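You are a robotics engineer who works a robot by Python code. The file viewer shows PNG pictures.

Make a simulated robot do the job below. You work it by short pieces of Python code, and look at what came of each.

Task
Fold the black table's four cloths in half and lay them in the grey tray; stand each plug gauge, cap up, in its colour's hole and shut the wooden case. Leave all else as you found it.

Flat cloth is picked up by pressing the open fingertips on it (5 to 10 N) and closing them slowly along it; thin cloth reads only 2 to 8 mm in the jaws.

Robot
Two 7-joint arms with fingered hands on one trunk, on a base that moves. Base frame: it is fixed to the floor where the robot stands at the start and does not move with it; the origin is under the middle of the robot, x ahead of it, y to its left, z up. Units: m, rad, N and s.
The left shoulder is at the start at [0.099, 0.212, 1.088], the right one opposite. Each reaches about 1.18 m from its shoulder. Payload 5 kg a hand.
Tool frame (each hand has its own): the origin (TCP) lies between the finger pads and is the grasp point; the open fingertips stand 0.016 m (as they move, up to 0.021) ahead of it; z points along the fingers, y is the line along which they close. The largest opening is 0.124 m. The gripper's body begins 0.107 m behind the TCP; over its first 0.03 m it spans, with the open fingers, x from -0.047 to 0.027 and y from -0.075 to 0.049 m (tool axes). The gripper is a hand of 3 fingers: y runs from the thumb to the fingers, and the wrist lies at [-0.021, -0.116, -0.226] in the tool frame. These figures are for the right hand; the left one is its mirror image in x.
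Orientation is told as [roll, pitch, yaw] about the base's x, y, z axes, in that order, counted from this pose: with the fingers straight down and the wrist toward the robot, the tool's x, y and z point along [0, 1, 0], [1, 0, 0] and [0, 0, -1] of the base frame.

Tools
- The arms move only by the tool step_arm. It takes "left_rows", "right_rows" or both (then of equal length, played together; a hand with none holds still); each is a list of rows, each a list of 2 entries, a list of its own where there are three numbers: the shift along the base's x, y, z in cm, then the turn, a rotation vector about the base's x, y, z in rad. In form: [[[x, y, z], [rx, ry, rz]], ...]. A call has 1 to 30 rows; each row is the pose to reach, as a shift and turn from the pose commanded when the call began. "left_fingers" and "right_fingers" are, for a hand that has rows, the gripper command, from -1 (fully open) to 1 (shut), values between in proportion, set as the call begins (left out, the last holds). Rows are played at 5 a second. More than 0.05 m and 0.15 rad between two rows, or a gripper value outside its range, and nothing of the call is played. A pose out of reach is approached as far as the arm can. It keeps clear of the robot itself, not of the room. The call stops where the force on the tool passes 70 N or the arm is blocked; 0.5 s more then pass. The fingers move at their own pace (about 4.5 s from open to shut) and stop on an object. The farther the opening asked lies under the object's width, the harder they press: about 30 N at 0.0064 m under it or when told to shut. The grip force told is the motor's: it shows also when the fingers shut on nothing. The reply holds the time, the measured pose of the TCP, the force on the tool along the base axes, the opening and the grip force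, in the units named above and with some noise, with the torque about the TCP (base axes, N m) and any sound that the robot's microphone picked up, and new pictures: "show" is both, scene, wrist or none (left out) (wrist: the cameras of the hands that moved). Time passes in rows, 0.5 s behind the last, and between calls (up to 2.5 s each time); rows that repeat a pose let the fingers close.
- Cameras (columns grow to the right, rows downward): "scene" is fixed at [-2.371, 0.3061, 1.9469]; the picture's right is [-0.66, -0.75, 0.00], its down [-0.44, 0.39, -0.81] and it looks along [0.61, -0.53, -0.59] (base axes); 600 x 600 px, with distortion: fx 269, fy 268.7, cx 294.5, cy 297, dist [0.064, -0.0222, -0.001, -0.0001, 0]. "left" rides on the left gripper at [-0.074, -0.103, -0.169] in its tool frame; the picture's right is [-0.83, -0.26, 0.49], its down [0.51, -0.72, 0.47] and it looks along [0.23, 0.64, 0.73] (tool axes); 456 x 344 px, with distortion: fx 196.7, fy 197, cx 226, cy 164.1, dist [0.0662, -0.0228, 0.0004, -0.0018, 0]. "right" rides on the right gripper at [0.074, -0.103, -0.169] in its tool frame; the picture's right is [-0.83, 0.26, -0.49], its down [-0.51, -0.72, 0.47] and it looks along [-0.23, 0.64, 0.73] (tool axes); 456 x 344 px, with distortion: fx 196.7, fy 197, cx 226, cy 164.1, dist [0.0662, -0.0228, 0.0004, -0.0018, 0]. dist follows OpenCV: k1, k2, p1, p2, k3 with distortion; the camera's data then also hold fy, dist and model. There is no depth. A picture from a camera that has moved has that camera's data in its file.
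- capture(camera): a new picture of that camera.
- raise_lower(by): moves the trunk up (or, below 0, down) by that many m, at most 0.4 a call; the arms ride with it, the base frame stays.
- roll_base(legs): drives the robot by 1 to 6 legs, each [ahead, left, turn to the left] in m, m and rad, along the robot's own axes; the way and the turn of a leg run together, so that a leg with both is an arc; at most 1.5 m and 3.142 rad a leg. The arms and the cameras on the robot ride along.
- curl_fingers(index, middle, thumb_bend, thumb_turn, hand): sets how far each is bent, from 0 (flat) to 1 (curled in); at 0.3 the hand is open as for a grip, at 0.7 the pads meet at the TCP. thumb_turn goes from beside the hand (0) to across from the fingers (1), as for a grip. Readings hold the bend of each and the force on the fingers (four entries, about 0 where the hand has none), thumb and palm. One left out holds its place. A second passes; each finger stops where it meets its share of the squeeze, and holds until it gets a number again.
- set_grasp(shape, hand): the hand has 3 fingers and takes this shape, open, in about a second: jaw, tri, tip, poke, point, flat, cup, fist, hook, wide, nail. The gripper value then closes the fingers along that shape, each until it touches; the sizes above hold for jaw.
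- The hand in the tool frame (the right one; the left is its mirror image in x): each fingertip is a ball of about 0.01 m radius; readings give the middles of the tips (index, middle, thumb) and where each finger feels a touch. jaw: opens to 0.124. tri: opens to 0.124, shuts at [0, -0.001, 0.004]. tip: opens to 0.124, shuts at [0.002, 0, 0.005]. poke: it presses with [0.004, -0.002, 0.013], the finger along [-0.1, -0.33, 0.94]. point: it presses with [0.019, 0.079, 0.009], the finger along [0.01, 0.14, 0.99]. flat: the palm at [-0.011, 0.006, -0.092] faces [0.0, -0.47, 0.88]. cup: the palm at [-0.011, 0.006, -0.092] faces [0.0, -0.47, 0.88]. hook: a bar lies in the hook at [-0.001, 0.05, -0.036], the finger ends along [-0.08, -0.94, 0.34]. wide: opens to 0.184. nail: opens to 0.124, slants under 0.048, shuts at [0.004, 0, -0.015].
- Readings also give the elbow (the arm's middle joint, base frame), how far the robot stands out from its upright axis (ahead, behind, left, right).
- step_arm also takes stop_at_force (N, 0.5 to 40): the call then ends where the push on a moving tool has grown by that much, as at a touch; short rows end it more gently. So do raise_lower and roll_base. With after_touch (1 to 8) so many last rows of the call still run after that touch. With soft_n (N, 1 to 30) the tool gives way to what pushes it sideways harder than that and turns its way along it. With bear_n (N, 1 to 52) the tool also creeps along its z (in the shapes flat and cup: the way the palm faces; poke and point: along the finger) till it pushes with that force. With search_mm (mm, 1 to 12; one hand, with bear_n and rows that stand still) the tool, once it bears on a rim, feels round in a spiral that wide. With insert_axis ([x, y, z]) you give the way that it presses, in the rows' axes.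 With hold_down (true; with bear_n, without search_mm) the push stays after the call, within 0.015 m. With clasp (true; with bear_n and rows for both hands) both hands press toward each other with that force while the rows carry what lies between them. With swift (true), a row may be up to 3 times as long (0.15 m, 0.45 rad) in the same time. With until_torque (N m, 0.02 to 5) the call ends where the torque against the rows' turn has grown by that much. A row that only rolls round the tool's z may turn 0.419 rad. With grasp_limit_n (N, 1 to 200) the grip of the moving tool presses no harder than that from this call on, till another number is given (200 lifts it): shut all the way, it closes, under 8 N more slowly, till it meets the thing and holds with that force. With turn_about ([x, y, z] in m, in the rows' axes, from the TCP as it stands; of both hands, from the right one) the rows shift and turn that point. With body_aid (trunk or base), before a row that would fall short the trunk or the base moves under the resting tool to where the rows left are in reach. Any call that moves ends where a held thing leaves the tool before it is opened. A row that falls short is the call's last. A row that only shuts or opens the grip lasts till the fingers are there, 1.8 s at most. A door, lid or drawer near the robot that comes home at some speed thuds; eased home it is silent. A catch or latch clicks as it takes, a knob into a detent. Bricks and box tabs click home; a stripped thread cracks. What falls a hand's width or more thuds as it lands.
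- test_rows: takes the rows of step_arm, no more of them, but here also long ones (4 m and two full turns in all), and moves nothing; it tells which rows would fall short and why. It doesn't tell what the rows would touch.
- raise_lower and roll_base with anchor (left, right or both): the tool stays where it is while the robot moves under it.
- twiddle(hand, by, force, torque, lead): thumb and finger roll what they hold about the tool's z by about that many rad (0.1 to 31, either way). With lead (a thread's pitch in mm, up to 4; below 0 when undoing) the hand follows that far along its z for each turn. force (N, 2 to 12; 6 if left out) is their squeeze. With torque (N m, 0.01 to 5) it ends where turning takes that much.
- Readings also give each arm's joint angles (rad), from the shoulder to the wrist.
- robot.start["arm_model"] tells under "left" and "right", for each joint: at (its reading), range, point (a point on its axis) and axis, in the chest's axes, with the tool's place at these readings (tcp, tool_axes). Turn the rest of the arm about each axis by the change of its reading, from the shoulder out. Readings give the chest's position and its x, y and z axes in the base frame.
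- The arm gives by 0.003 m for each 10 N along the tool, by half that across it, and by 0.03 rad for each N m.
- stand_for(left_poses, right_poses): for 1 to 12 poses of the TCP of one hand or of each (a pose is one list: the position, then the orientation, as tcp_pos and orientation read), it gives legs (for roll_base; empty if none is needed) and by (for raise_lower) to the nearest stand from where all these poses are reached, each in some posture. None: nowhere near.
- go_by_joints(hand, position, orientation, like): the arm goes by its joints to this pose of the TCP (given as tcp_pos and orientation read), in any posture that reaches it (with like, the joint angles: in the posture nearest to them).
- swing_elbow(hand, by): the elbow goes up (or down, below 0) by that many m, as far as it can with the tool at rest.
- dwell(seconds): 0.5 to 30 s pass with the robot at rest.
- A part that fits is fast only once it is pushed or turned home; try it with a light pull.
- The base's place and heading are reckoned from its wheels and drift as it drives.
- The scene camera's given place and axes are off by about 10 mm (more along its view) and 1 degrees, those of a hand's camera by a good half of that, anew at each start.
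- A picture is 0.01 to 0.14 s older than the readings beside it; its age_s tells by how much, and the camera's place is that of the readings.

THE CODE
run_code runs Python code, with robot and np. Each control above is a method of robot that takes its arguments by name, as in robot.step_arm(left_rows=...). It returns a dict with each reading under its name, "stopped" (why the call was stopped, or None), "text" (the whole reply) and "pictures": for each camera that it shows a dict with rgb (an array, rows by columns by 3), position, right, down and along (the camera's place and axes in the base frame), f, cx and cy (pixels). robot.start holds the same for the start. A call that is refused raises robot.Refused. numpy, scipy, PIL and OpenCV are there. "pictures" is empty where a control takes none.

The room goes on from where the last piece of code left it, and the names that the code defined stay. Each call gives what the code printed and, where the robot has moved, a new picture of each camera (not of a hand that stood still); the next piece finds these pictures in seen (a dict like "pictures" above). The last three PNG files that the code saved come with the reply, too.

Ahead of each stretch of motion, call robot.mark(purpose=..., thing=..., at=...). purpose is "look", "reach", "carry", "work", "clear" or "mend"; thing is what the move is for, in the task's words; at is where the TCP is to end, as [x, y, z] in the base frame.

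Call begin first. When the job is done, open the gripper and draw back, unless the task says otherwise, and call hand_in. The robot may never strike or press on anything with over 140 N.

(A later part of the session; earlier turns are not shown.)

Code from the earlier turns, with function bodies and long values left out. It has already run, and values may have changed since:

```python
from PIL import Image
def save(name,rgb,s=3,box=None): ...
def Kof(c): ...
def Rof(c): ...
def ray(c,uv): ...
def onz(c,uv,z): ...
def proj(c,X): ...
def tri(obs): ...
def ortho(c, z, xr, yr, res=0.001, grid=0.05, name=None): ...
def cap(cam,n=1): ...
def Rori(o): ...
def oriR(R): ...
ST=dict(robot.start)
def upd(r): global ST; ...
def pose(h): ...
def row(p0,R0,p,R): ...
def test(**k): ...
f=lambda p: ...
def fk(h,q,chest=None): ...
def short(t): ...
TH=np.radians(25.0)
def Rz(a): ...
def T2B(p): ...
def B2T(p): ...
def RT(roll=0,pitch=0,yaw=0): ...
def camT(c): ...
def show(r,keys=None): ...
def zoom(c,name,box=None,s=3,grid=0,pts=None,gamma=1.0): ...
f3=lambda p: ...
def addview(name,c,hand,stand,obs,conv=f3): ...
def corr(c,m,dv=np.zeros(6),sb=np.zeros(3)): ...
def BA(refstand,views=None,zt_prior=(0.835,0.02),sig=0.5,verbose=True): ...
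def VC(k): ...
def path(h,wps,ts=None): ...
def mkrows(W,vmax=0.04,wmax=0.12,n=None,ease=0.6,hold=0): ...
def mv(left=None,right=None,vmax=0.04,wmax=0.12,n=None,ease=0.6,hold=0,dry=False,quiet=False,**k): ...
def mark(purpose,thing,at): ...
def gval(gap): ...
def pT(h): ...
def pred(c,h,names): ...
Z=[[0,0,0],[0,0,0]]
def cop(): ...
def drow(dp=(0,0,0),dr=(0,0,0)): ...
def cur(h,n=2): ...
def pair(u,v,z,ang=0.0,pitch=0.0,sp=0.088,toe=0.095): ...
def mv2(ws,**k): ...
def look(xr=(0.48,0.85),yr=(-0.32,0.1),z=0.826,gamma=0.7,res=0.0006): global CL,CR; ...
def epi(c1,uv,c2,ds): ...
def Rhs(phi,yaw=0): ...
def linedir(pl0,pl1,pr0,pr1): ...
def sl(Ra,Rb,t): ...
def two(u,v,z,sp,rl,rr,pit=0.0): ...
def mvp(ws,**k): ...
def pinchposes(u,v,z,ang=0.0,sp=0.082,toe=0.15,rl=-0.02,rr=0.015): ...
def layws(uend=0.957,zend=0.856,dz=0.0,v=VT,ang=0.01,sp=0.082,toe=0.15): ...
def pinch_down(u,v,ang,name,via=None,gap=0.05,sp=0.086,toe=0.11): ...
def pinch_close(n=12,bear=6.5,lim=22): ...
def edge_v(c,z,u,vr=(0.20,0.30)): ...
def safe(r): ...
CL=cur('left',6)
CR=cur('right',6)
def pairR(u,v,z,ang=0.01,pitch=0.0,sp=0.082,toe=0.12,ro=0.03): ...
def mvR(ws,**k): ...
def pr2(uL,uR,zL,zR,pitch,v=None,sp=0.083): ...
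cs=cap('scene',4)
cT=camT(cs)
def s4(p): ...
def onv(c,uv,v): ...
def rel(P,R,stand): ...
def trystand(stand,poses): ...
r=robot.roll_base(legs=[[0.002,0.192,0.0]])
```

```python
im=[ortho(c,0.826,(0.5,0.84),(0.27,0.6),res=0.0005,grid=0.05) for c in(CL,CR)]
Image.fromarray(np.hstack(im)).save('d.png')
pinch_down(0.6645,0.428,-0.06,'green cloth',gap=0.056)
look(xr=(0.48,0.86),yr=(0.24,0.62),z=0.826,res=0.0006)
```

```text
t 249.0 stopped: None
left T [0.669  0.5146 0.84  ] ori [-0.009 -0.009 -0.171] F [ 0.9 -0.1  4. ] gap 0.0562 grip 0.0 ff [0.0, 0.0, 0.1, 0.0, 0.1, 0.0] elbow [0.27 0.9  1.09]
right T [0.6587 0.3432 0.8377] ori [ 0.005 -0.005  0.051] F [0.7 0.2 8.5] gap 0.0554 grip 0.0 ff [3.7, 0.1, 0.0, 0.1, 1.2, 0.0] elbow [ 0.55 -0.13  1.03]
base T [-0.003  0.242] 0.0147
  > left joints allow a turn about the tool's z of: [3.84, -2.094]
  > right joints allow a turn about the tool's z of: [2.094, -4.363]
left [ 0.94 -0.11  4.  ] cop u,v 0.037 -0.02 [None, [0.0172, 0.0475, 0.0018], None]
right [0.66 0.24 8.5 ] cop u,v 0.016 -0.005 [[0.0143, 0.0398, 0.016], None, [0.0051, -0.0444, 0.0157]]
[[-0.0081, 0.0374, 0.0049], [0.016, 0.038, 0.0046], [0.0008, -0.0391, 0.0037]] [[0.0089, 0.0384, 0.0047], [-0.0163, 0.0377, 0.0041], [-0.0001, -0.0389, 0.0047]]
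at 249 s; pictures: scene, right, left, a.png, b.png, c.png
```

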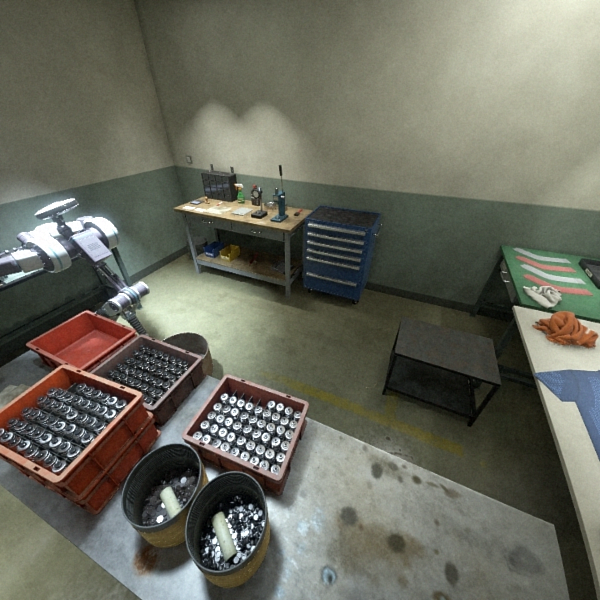

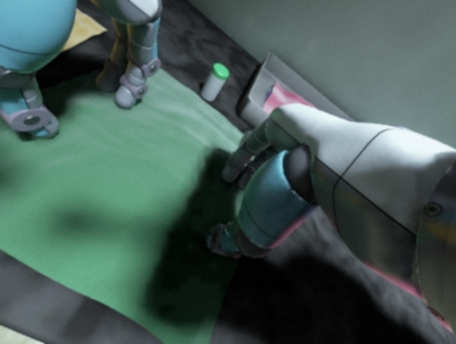

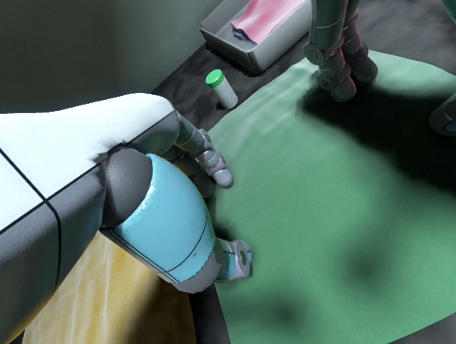

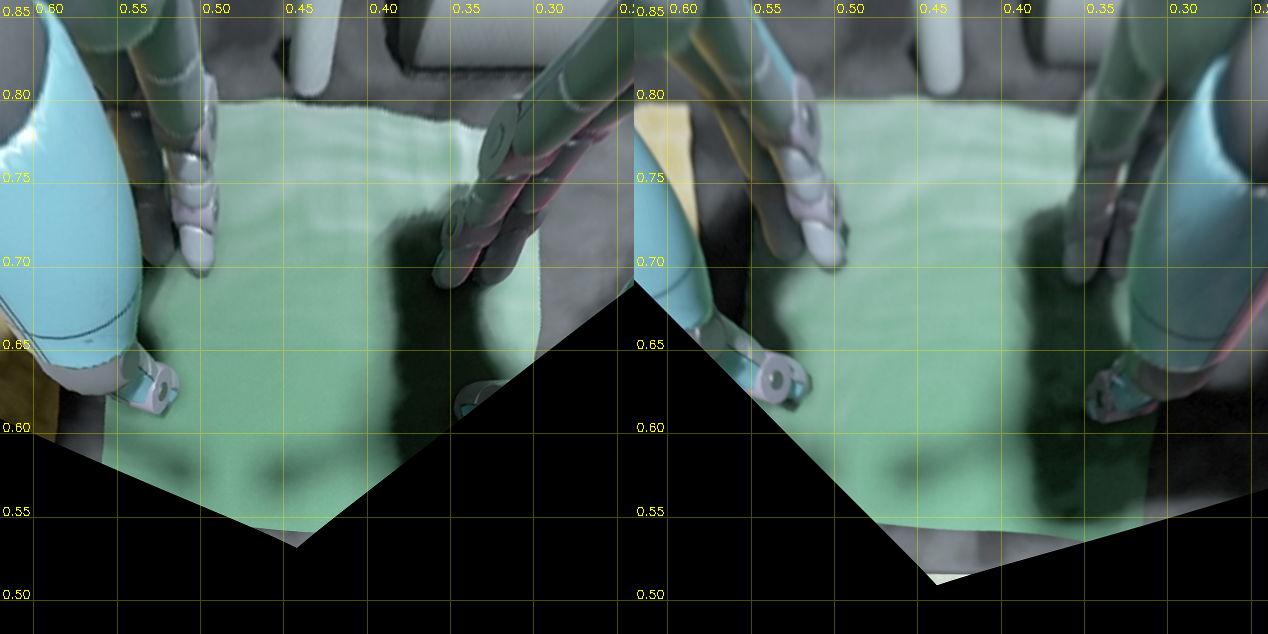

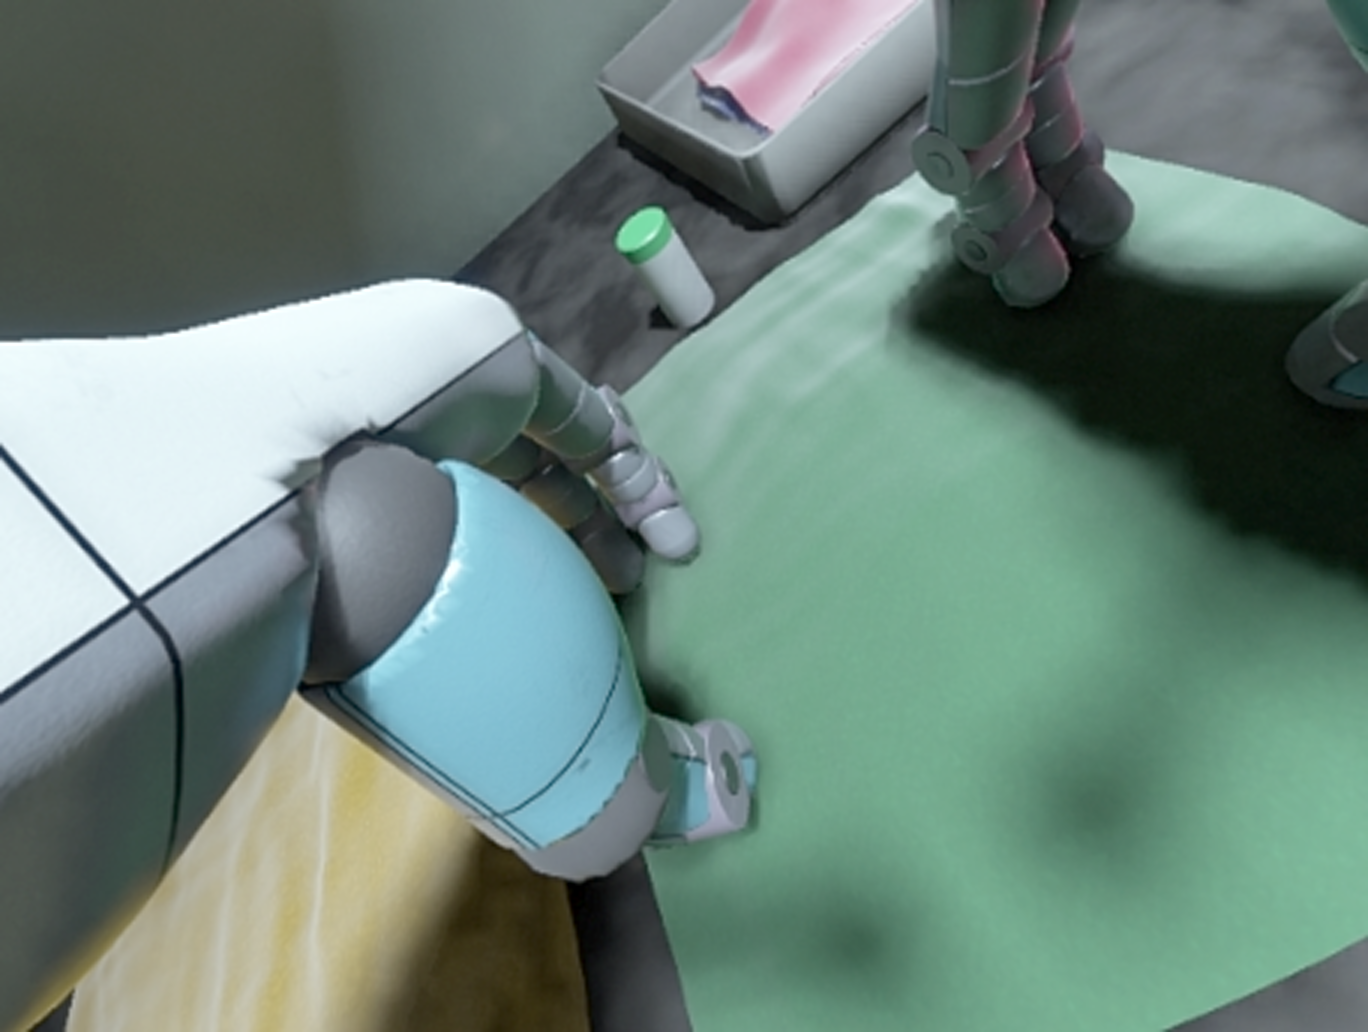

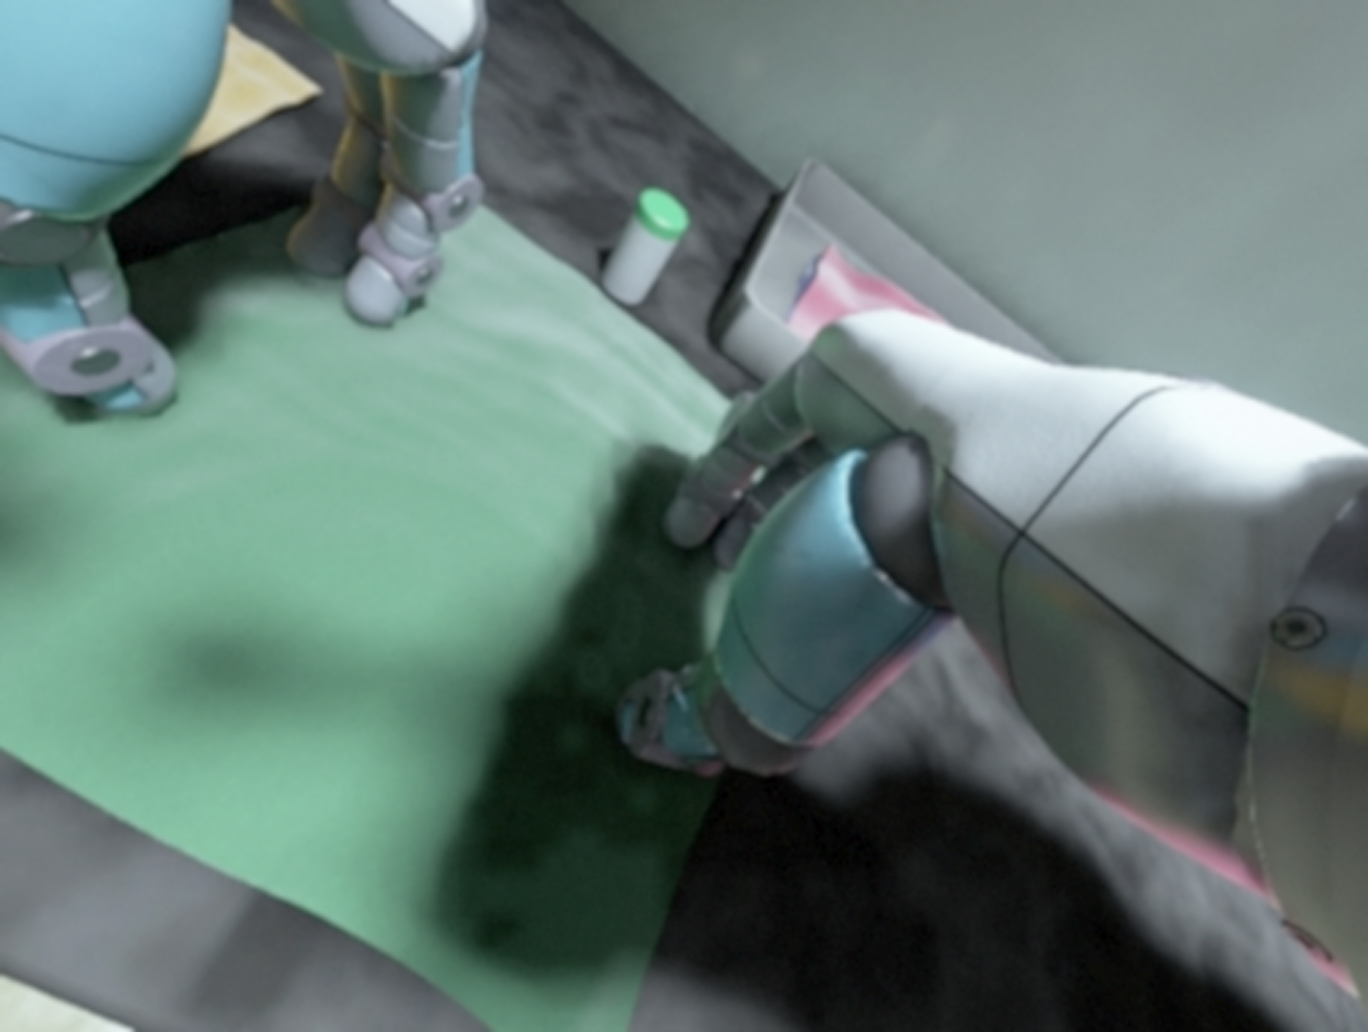

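```python
mark('work','green cloth: pinch up the midline',(0.669,0.5146,0.839))
r=robot.step_arm(left_rows=[drow((0,0,0),(0,-0.012,0))]*3,right_rows=[drow((0,0,0),(0,-0.003,0))]*3,bear_n=6.5); show(r); cop()
print(ST['left_fingertips'],ST['right_fingertips'])
```

```text
t 250.1 stopped: None
left T [0.6686 0.5144 0.8402] ori [-0.007 -0.007 -0.171] F [0.  0.5 7.3] gap 0.0557 grip 0.1 ff [0.0, 0.1, 0.0, 0.0, 0.0, 0.1] elbow [0.27 0.9  1.09]
right T [0.6585 0.3431 0.8379] ori [ 0.003 -0.01   0.051] F [0.7 1.  6.9] gap 0.056 grip 0.1 ff [0.1, 0.6, 0.1, 0.0, 1.4, 0.1] elbow [ 0.55 -0.13  1.03]
base T [-0.003  0.242] 0.0147
  > left joints allow a turn about the tool's z of: [3.84, -2.094]
  > right joints allow a turn about the tool's z of: [1.396, -4.363]
left [0.03 0.54 7.3 ] cop u,v -0.037 -0.001 [None, [0.0172, 0.0475, 0.0018], None]
right [0.69 1.   6.9 ] cop u,v 0.019 -0.018 [None, [-0.0112, 0.0365, 0.0166], [0.0049, -0.0434, 0.0161]]
[[-0.0075, 0.038, 0.0052], [0.016, 0.0375, 0.0051], [-0.0006, -0.0395, 0.0037]] [[0.0089, 0.0384, 0.0047], [-0.0146, 0.0387, 0.0048], [-0.0001, -0.0389, 0.0047]]
at 250 s; pictures: scene
```

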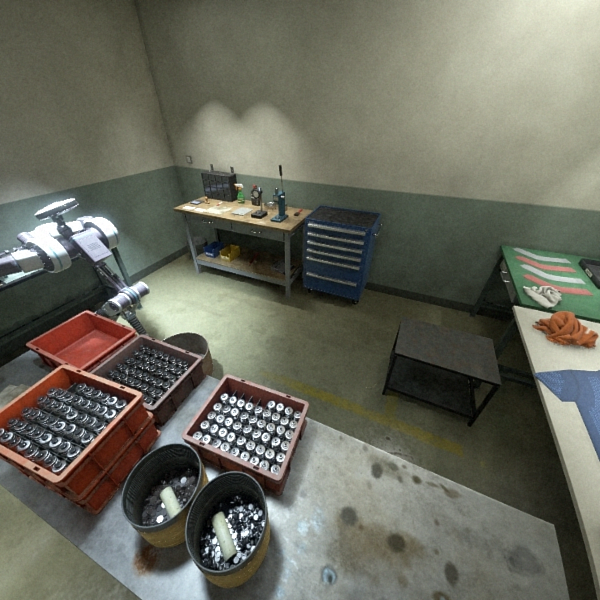

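```python
r=robot.step_arm(left_rows=[drow((0,0,0),(0,0.006,0))]*10,right_rows=[drow((0,0,0),(0,-0.002,0))]*10,bear_n=6.3,left_fingers=gval(0.012),right_fingers=gval(0.012),grasp_limit_n=25); show(r); cop()
print(ST['left_fingertips'],ST['right_fingertips'])
look(xr=(0.48,0.86),yr=(0.24,0.62),z=0.826,res=0.0006)
```

```text
t 252.7 stopped: stopped in row 10 (left hand): the held thing left the tool; the commanded pose is now the measured one
left T [0.6683 0.5156 0.8401] ori [-0.009 -0.01  -0.171] F [-3.1  1.2  6. ] gap 0.011 grip 0.1 ff [1.3, 0.0, 0.0, 0.0, 0.4, 0.0] elbow [0.27 0.9  1.09]
right T [0.6589 0.344  0.8376] ori [ 0.005 -0.006  0.051] F [ 0.6 -0.2  2.3] gap 0.005 grip 2.2 ff [1.1, 0.1, 0.0, 0.1, 1.5, 0.0] elbow [ 0.55 -0.13  1.03]
base T [-0.003  0.242] 0.0147
  > left joints allow a turn about the tool's z of: [3.84, -2.094]
  > right joints allow a turn about the tool's z of: [1.396, -4.363]
  > stopped in row 10 (left hand): the held thing left the tool; the commanded pose is now the measured one
left [-3.08  1.21  6.  ] cop u,v 0.006 -0.012 [[-0.0125, 0.017, 0.0174], None, [-0.0046, -0.0219, 0.0158]]
right [ 0.59 -0.16  2.3 ] cop u,v 0.019 0.001 [[0.0127, 0.0102, 0.0159], None, [0.0054, -0.0161, 0.016]]
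[[-0.0077, 0.0147, 0.0051], [0.0145, 0.0156, 0.0044], [-0.0005, -0.0167, 0.0024]] [[0.0079, 0.0095, 0.004], [-0.0162, 0.0102, 0.0046], [-0.0001, -0.0117, 0.0032]]
at 253 s; pictures: scene, right, left, a.png, b.png, c.png
```

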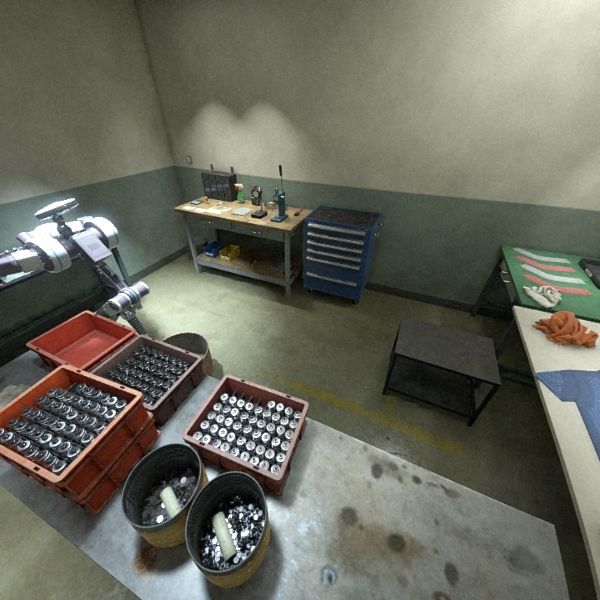

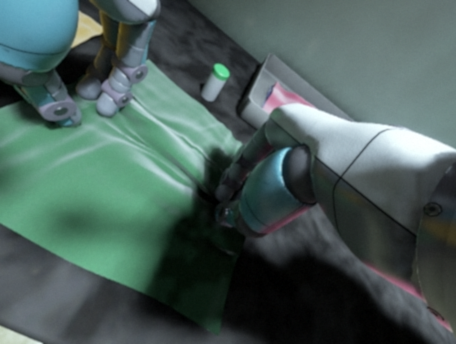

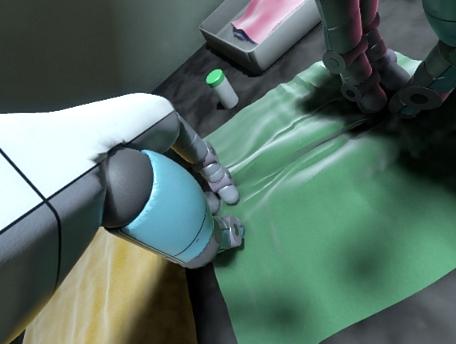

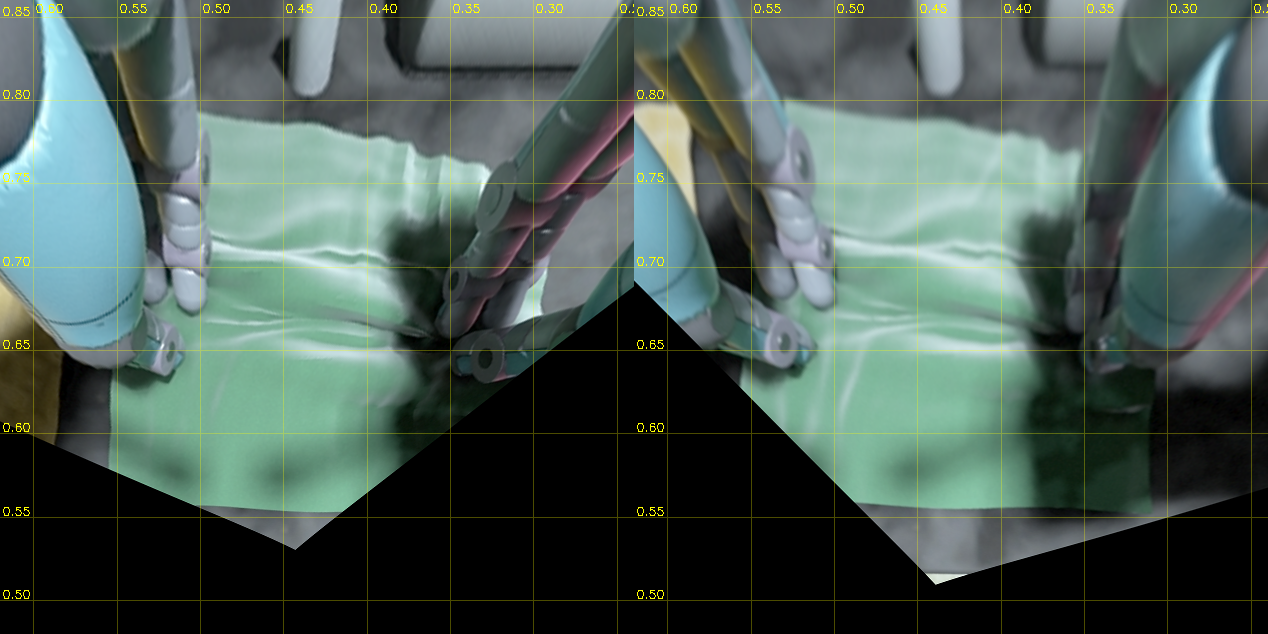

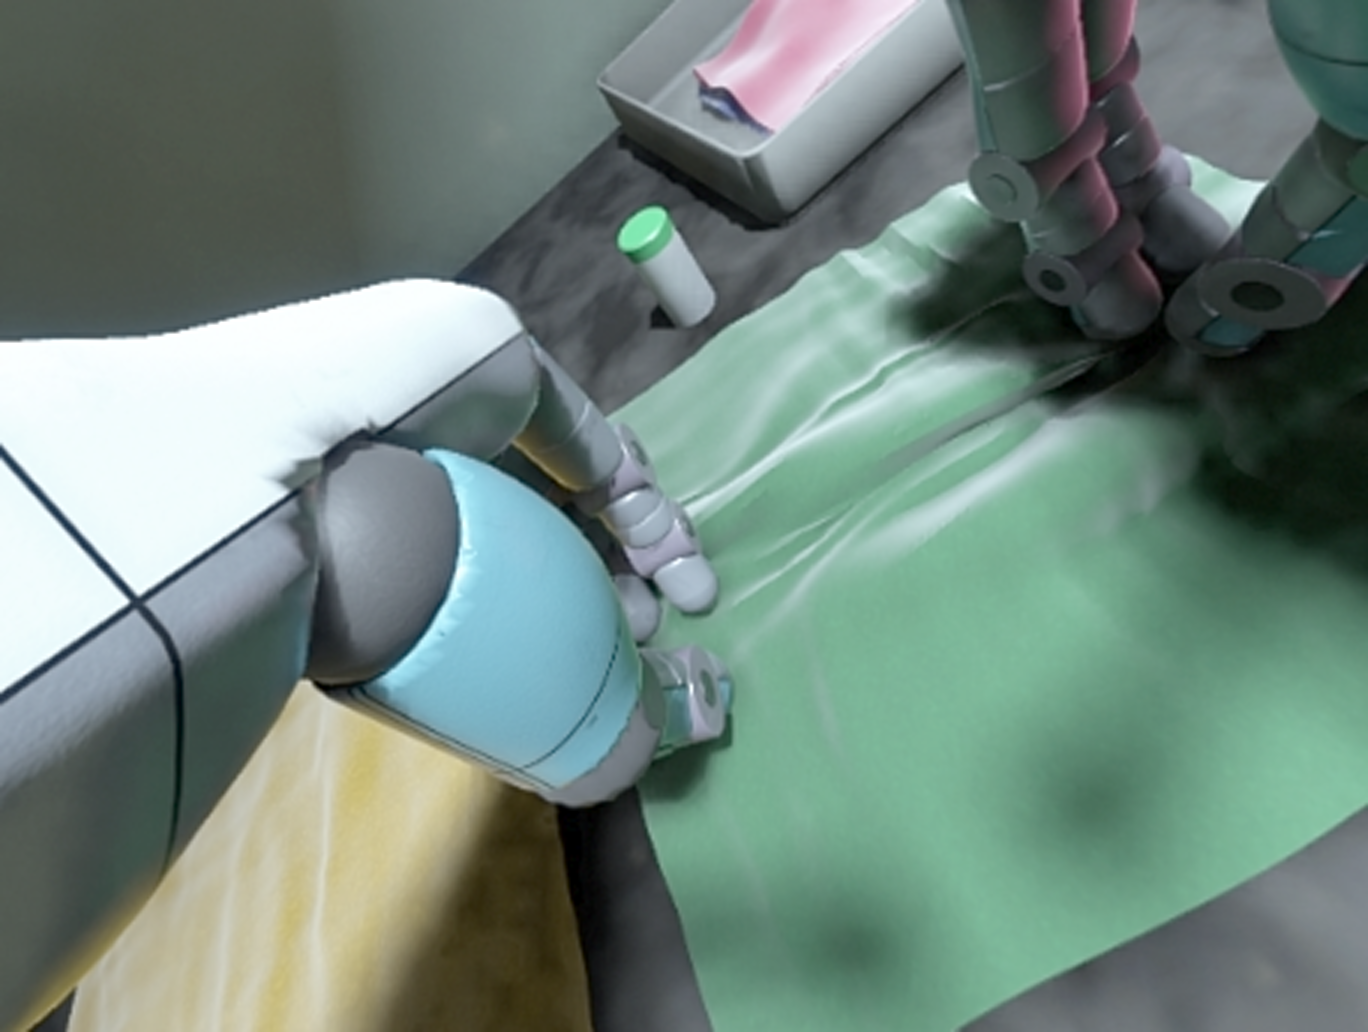

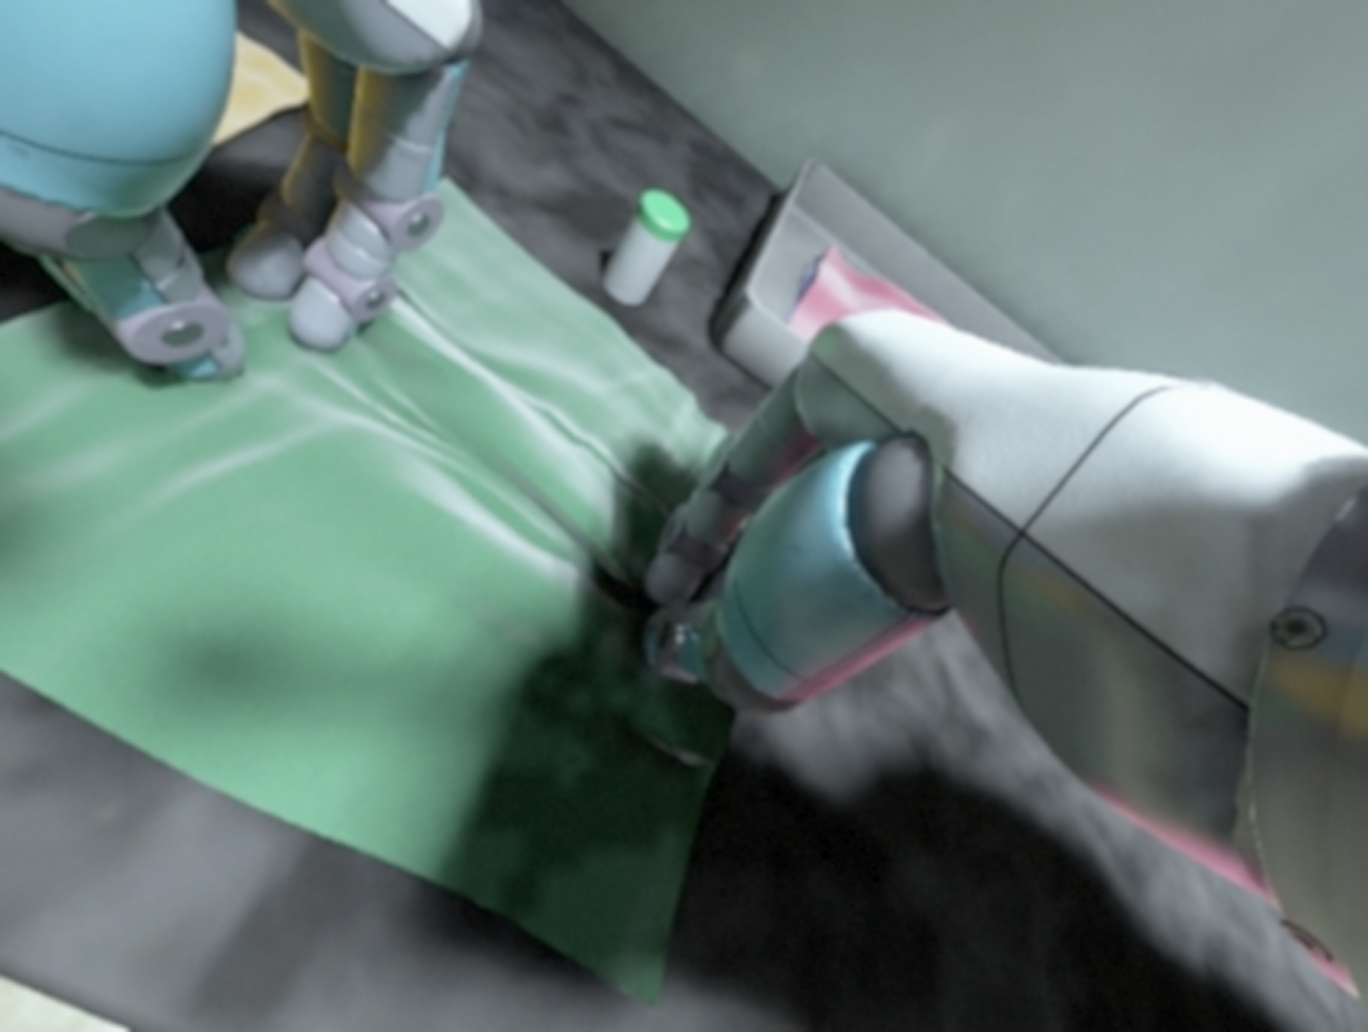

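```python
CL=cur('left',10); CR=cur('right',10)
zoom(CL,'b.png',box=(300,60,456,170),s=8,gamma=0.4); zoom(CR,'c.png',box=(30,60,200,180),s=8,gamma=0.7)
zoom(CR,'a.png',box=(160,150,280,300),s=7,gamma=0.4)
```

```text
at 253 s; pictures: b.png, c.png, a.png
```

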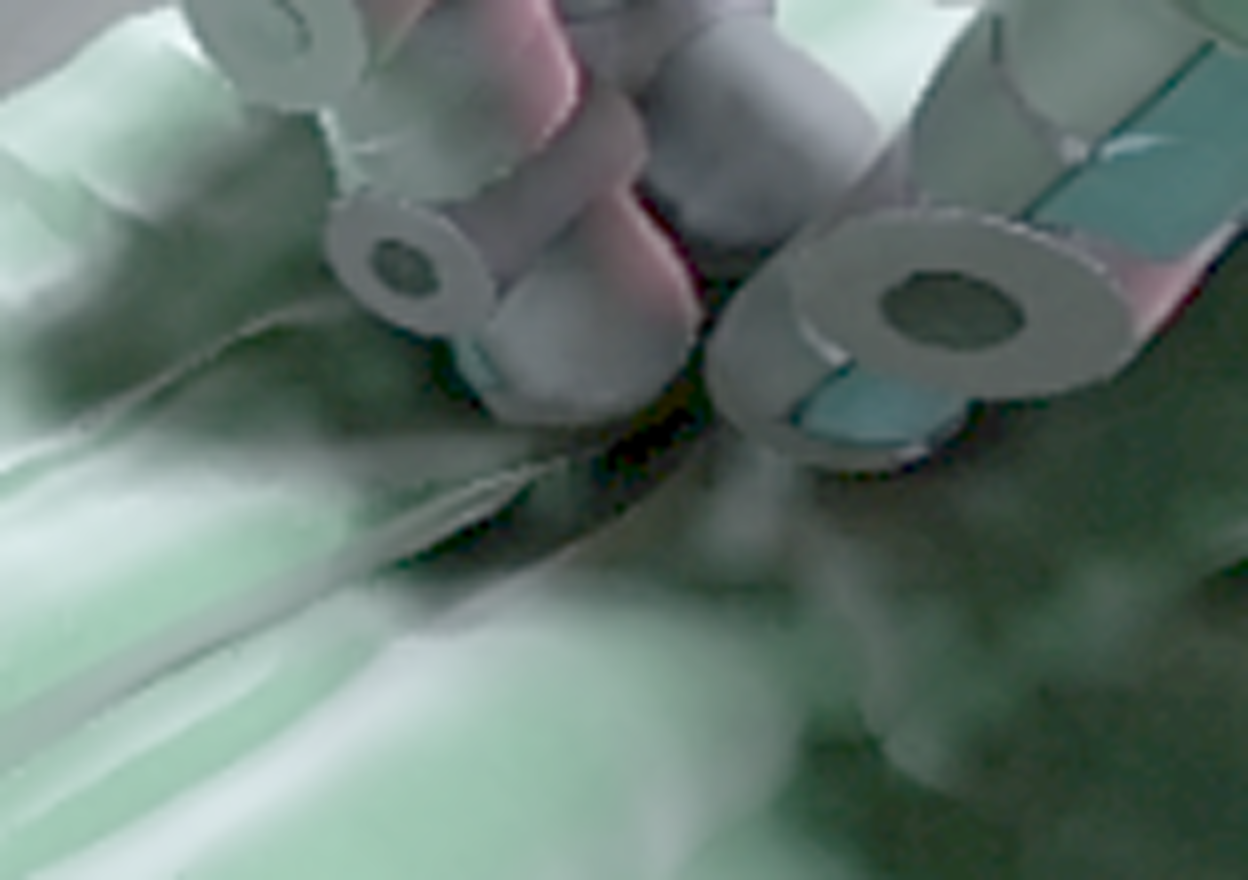

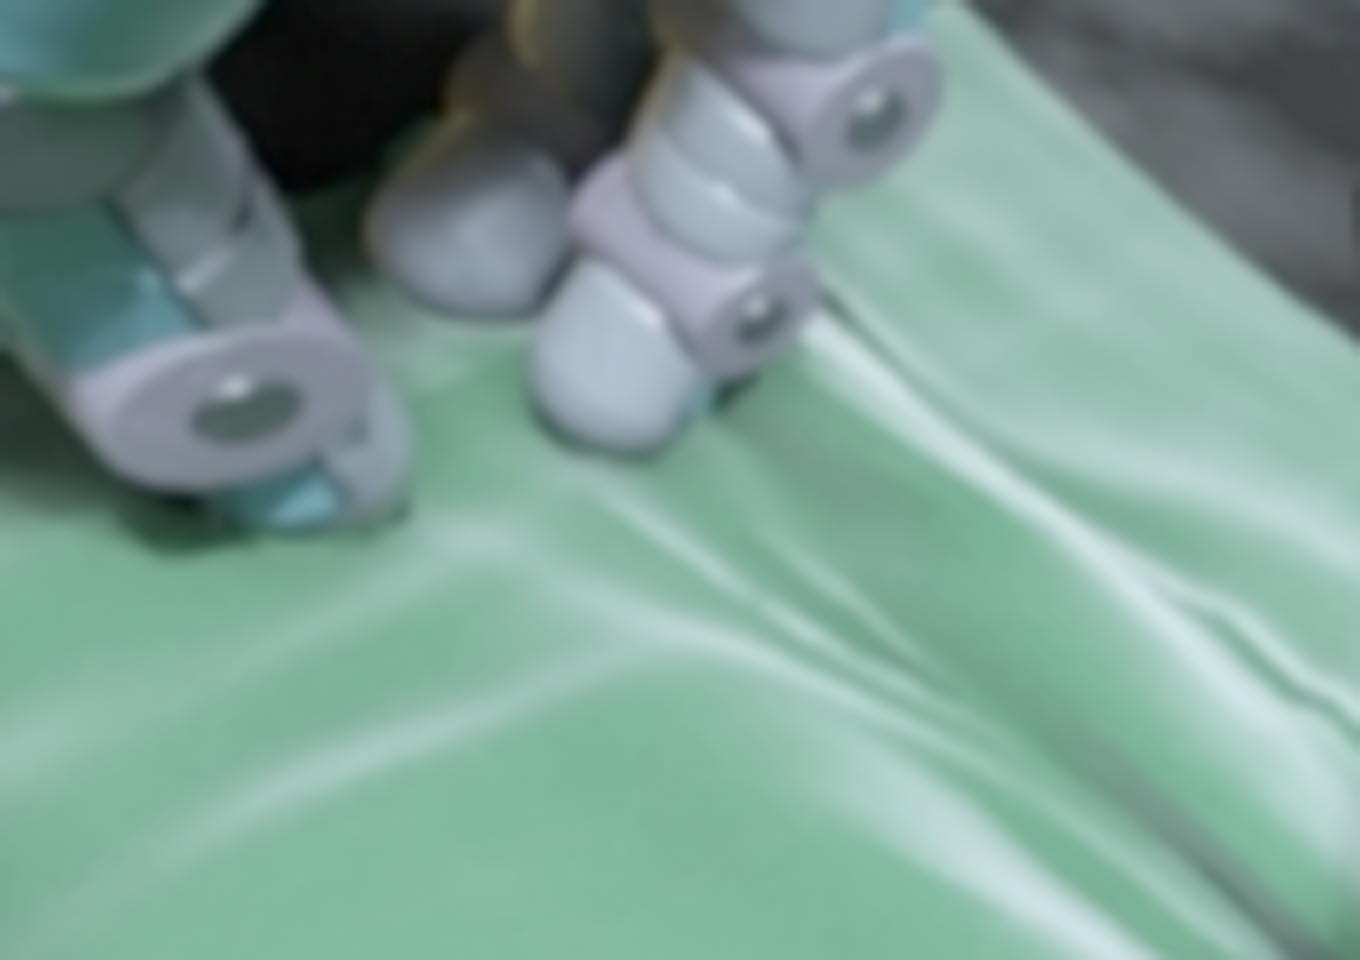

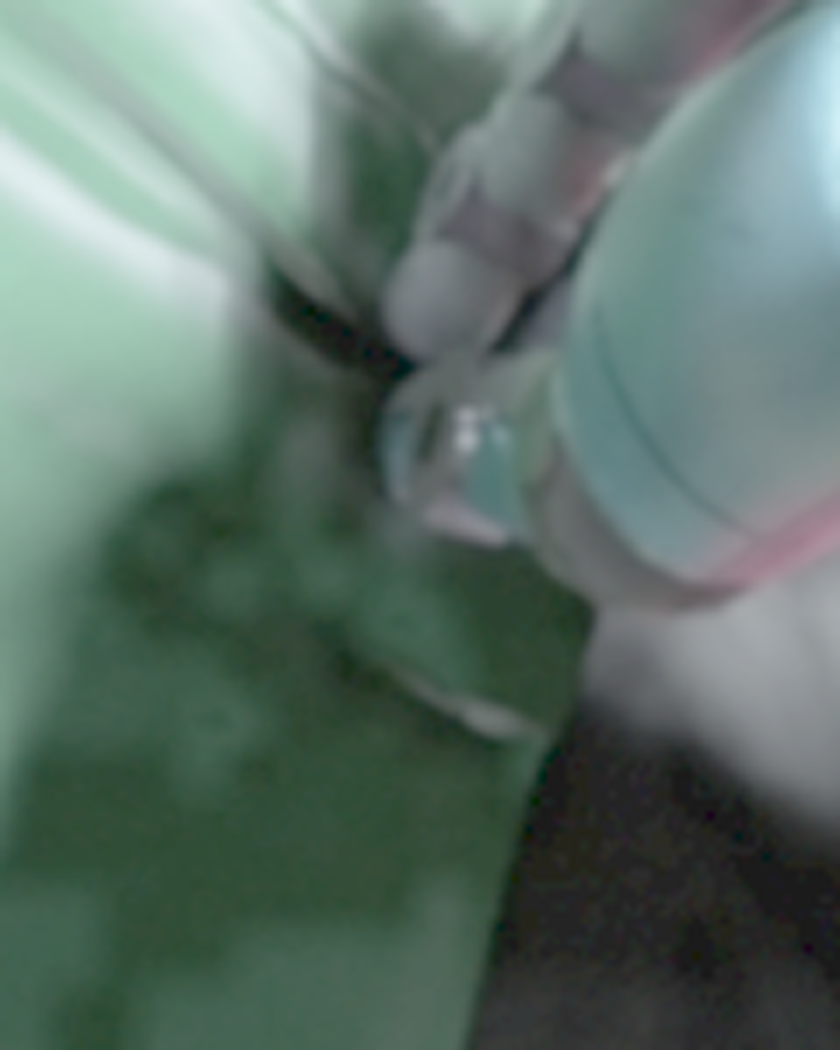

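```python
def copu(h):
    F=B2T(ST[h+'_ft_force']); Mo=B2T(ST[h+'_moment'])
    My=Mo[1]+0.016*F[0]
    return -My/max(F[2],1.5),F[2]
def bal(h,gain=0.03):
    c,F=copu(h); return float(np.clip(-gain*c*max(F,3),-0.012,0.012))
mark('mend','green cloth: gather the midline again with a firmer push',(0.668,0.515,0.84))
r=robot.step_arm(left_rows=[drow((0,0,0.006)),drow((0,0,0.012))],right_rows=[drow((0,0,0.006)),drow((0,0,0.012))],left_fingers=gval(0.018),right_fingers=gval(0.018)); upd(r)
Lp=(np.array([0.668,0.515,0.845]),RT(-0.014,-0.004,-0.15)); Rp=(np.array([0.654,0.344,0.843]),RT(0.006,-0.005,0.07))
r=mv(left=[(Lp[0]+[0,0,0.008],Lp[1]),Lp],right=[(Rp[0]+[0,0,0.009],Rp[1]),Rp],n=9,left_fingers=gval(0.072),right_fingers=gval(0.052),quiet=True)
r=robot.step_arm(left_rows=[Z]*5,right_rows=[Z]*5,bear_n=9); show(r); print(copu('left'),copu('right')); cop()
look(xr=(0.48,0.86),yr=(0.24,0.62),z=0.826,res=0.0006)
```

```text
t 257.2 stopped: None
left T [0.6688 0.5146 0.8395] ori [-0.01  -0.01  -0.149] F [-0.3  1.   9.4] gap 0.072 grip 0.1 ff [0.0, 0.0, 0.0, 0.1, 0.3, 0.1] elbow [0.27 0.9  1.08]
right T [0.654  0.3445 0.8377] ori [ 0.005 -0.01   0.07 ] F [0.9 0.1 9.8] gap 0.0515 grip 0.0 ff [0.4, 0.0, 0.0, 0.1, 6.3, 0.0] elbow [ 0.55 -0.13  1.02]
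base T [-0.003  0.242] 0.0147
  > left joints allow a turn about the tool's z of: [3.84, -2.094]
  > right joints allow a turn about the tool's z of: [1.396, -4.363]
(np.float64(0.013228135941967124), np.float64(9.4)) (np.float64(-0.01817023281664603), np.float64(9.8))
left [-0.3   1.02  9.4 ] cop u,v 0.013 0.005 [None, None, [-0.0046, -0.0532, 0.0165]]
right [0.94 0.12 9.8 ] cop u,v -0.017 -0.009 [[0.0129, 0.0376, 0.0158], None, [0.0046, -0.0406, 0.0163]]
at 257 s; pictures: scene, right, left, a.png, b.png, c.png
```

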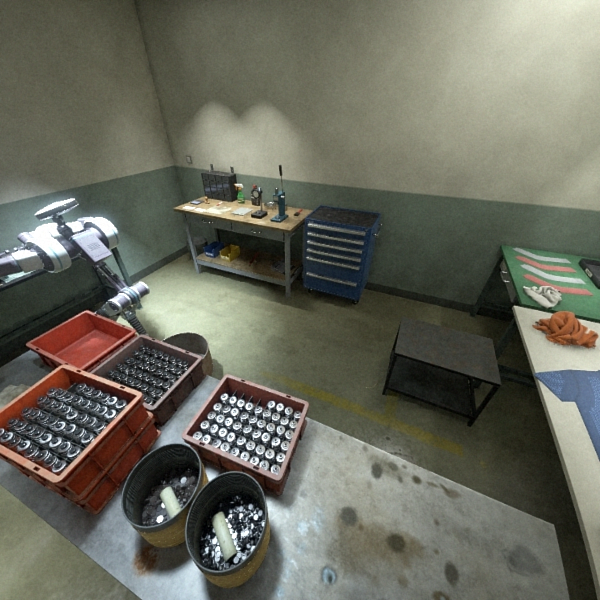

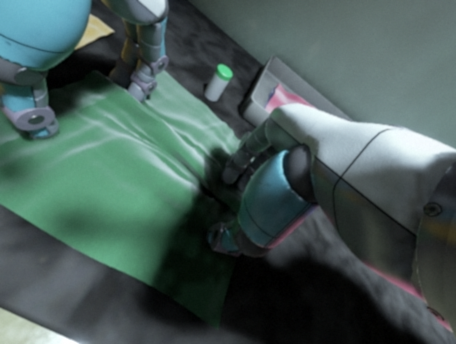

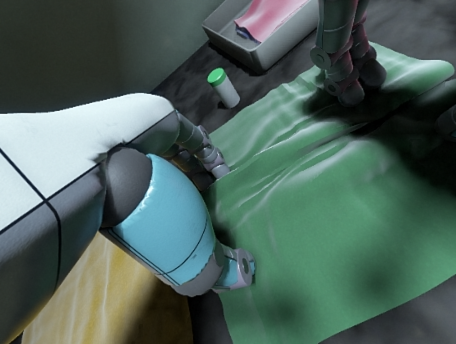

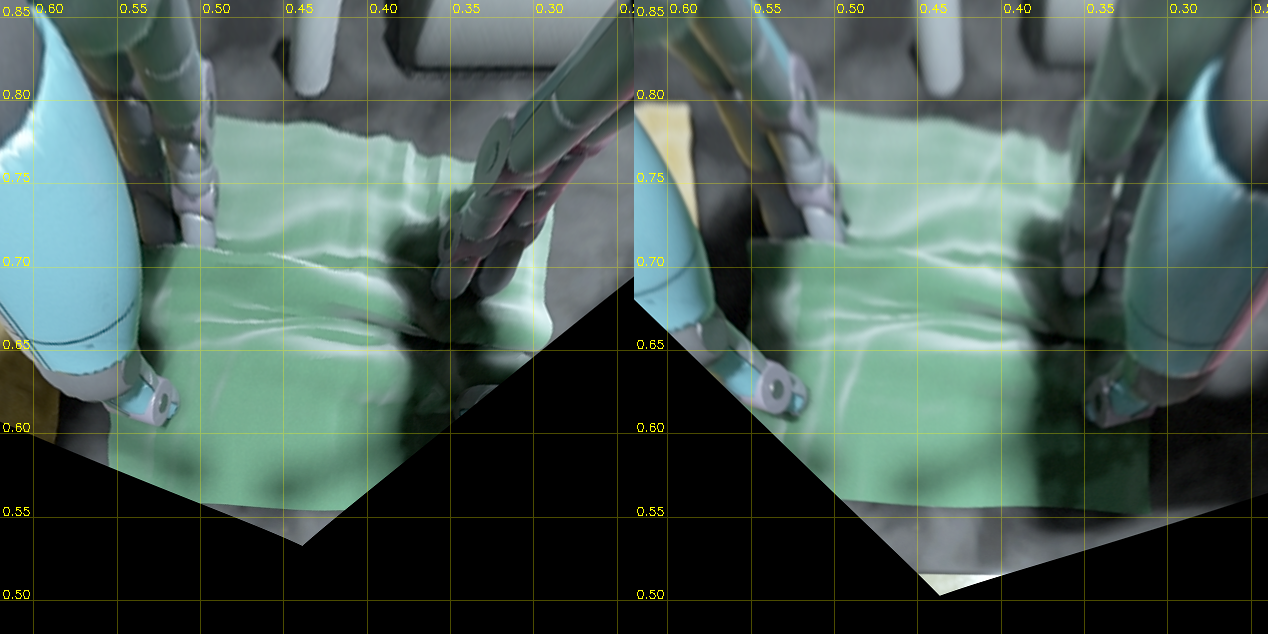

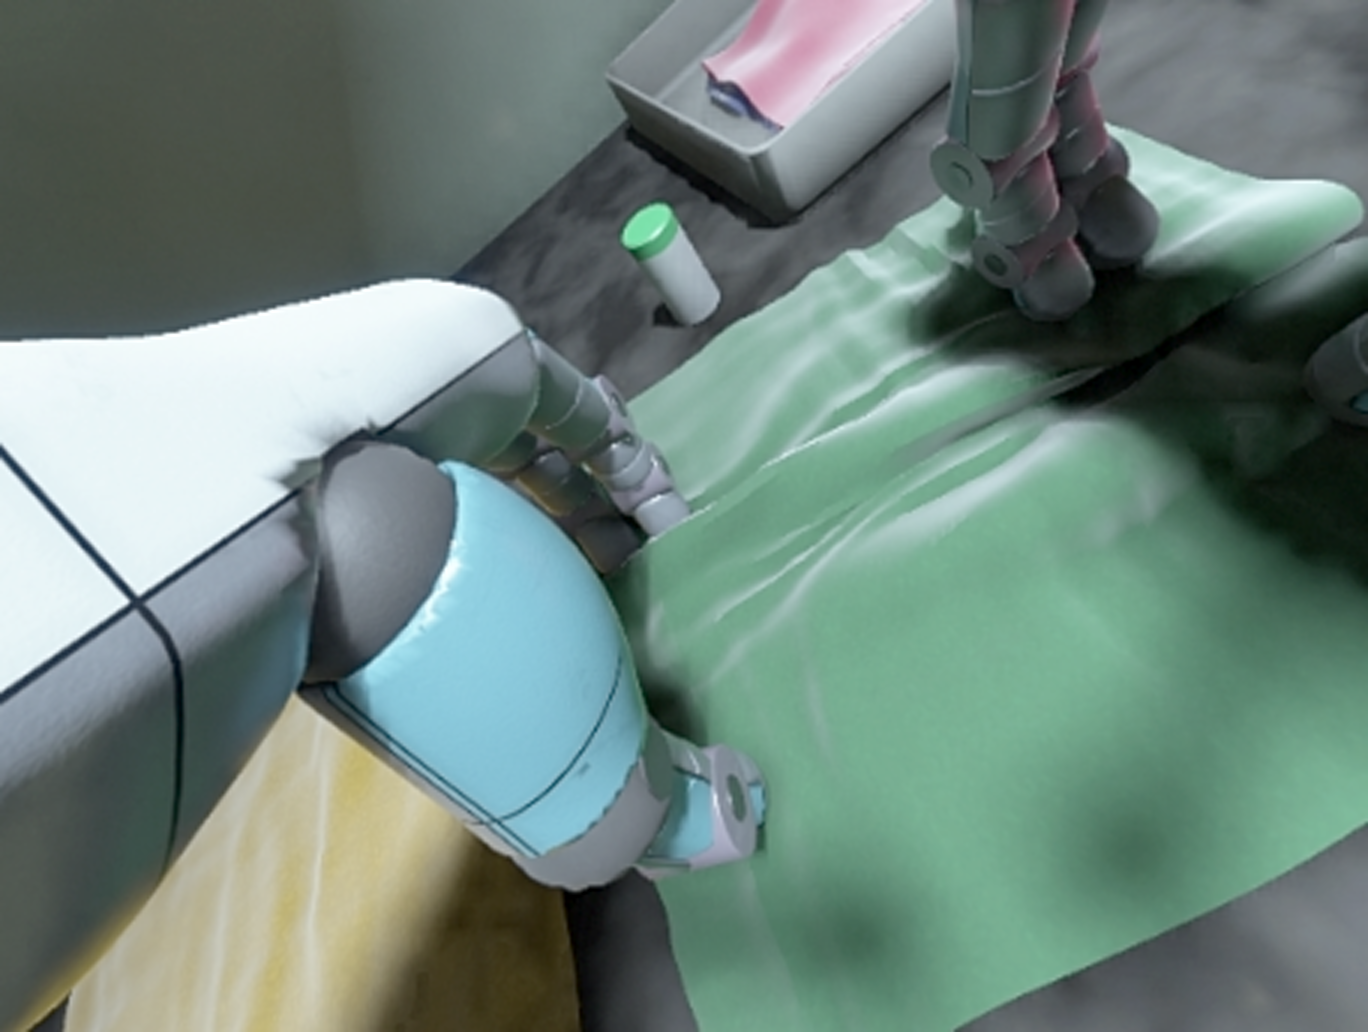

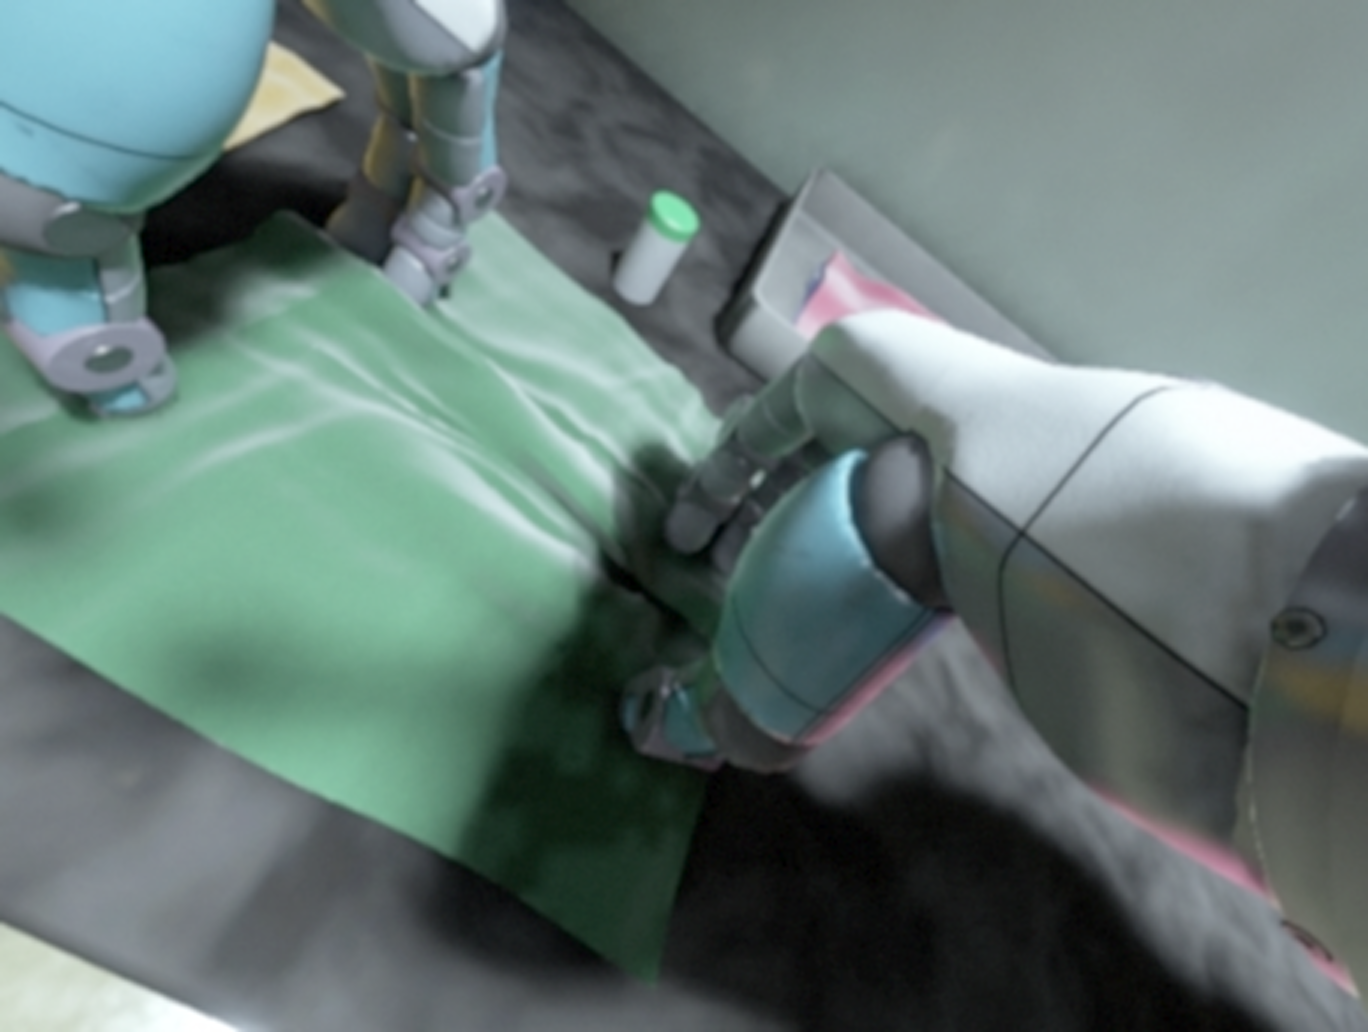

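```python
def gather(gL,gR,bear=8.5,nrows=3):
    for a,b in zip(gL,gR):
        r=robot.step_arm(left_rows=[drow((0,0,0),(0,bal('left') or 1e-4,0))]*nrows,right_rows=[drow((0,0,0),(0,bal('right') or 1e-4,0))]*nrows,bear_n=bear,left_fingers=gval(a),right_fingers=gval(b),grasp_limit_n=25); upd(r)
        print(r['stopped'],'| L',ST['left_finger_gap'],ST['left_gripper_force'],np.round(copu('left'),3),[t[1] for t in ST['left_fingertips']],'| R',ST['right_finger_gap'],ST['right_gripper_force'],np.round(copu('right'),3),[t[1] for t in ST['right_fingertips']])
mark('work','green cloth: pinch up the midline',(0.669,0.5146,0.839))
gather([0.052,0.032],[0.038,0.025])
look(xr=(0.48,0.86),yr=(0.24,0.62),z=0.826,res=0.0006)
```

```text
None | L 0.0614 22.3 [-0.025 11.6  ] [0.0363, 0.0451, -0.0408] | R 0.0326 12.6 [0.035 0.   ] [0.0141, 0.0228, -0.0072]
None | L 0.0234 5.2 [0.011 9.1  ] [0.0114, 0.0239, -0.0098] | R 0.0174 1.8 [5.00e-03 1.04e+01] [0.0124, 0.0191, -0.0128]
at 260 s; pictures: scene, right, left, a.png, b.png, c.png
```

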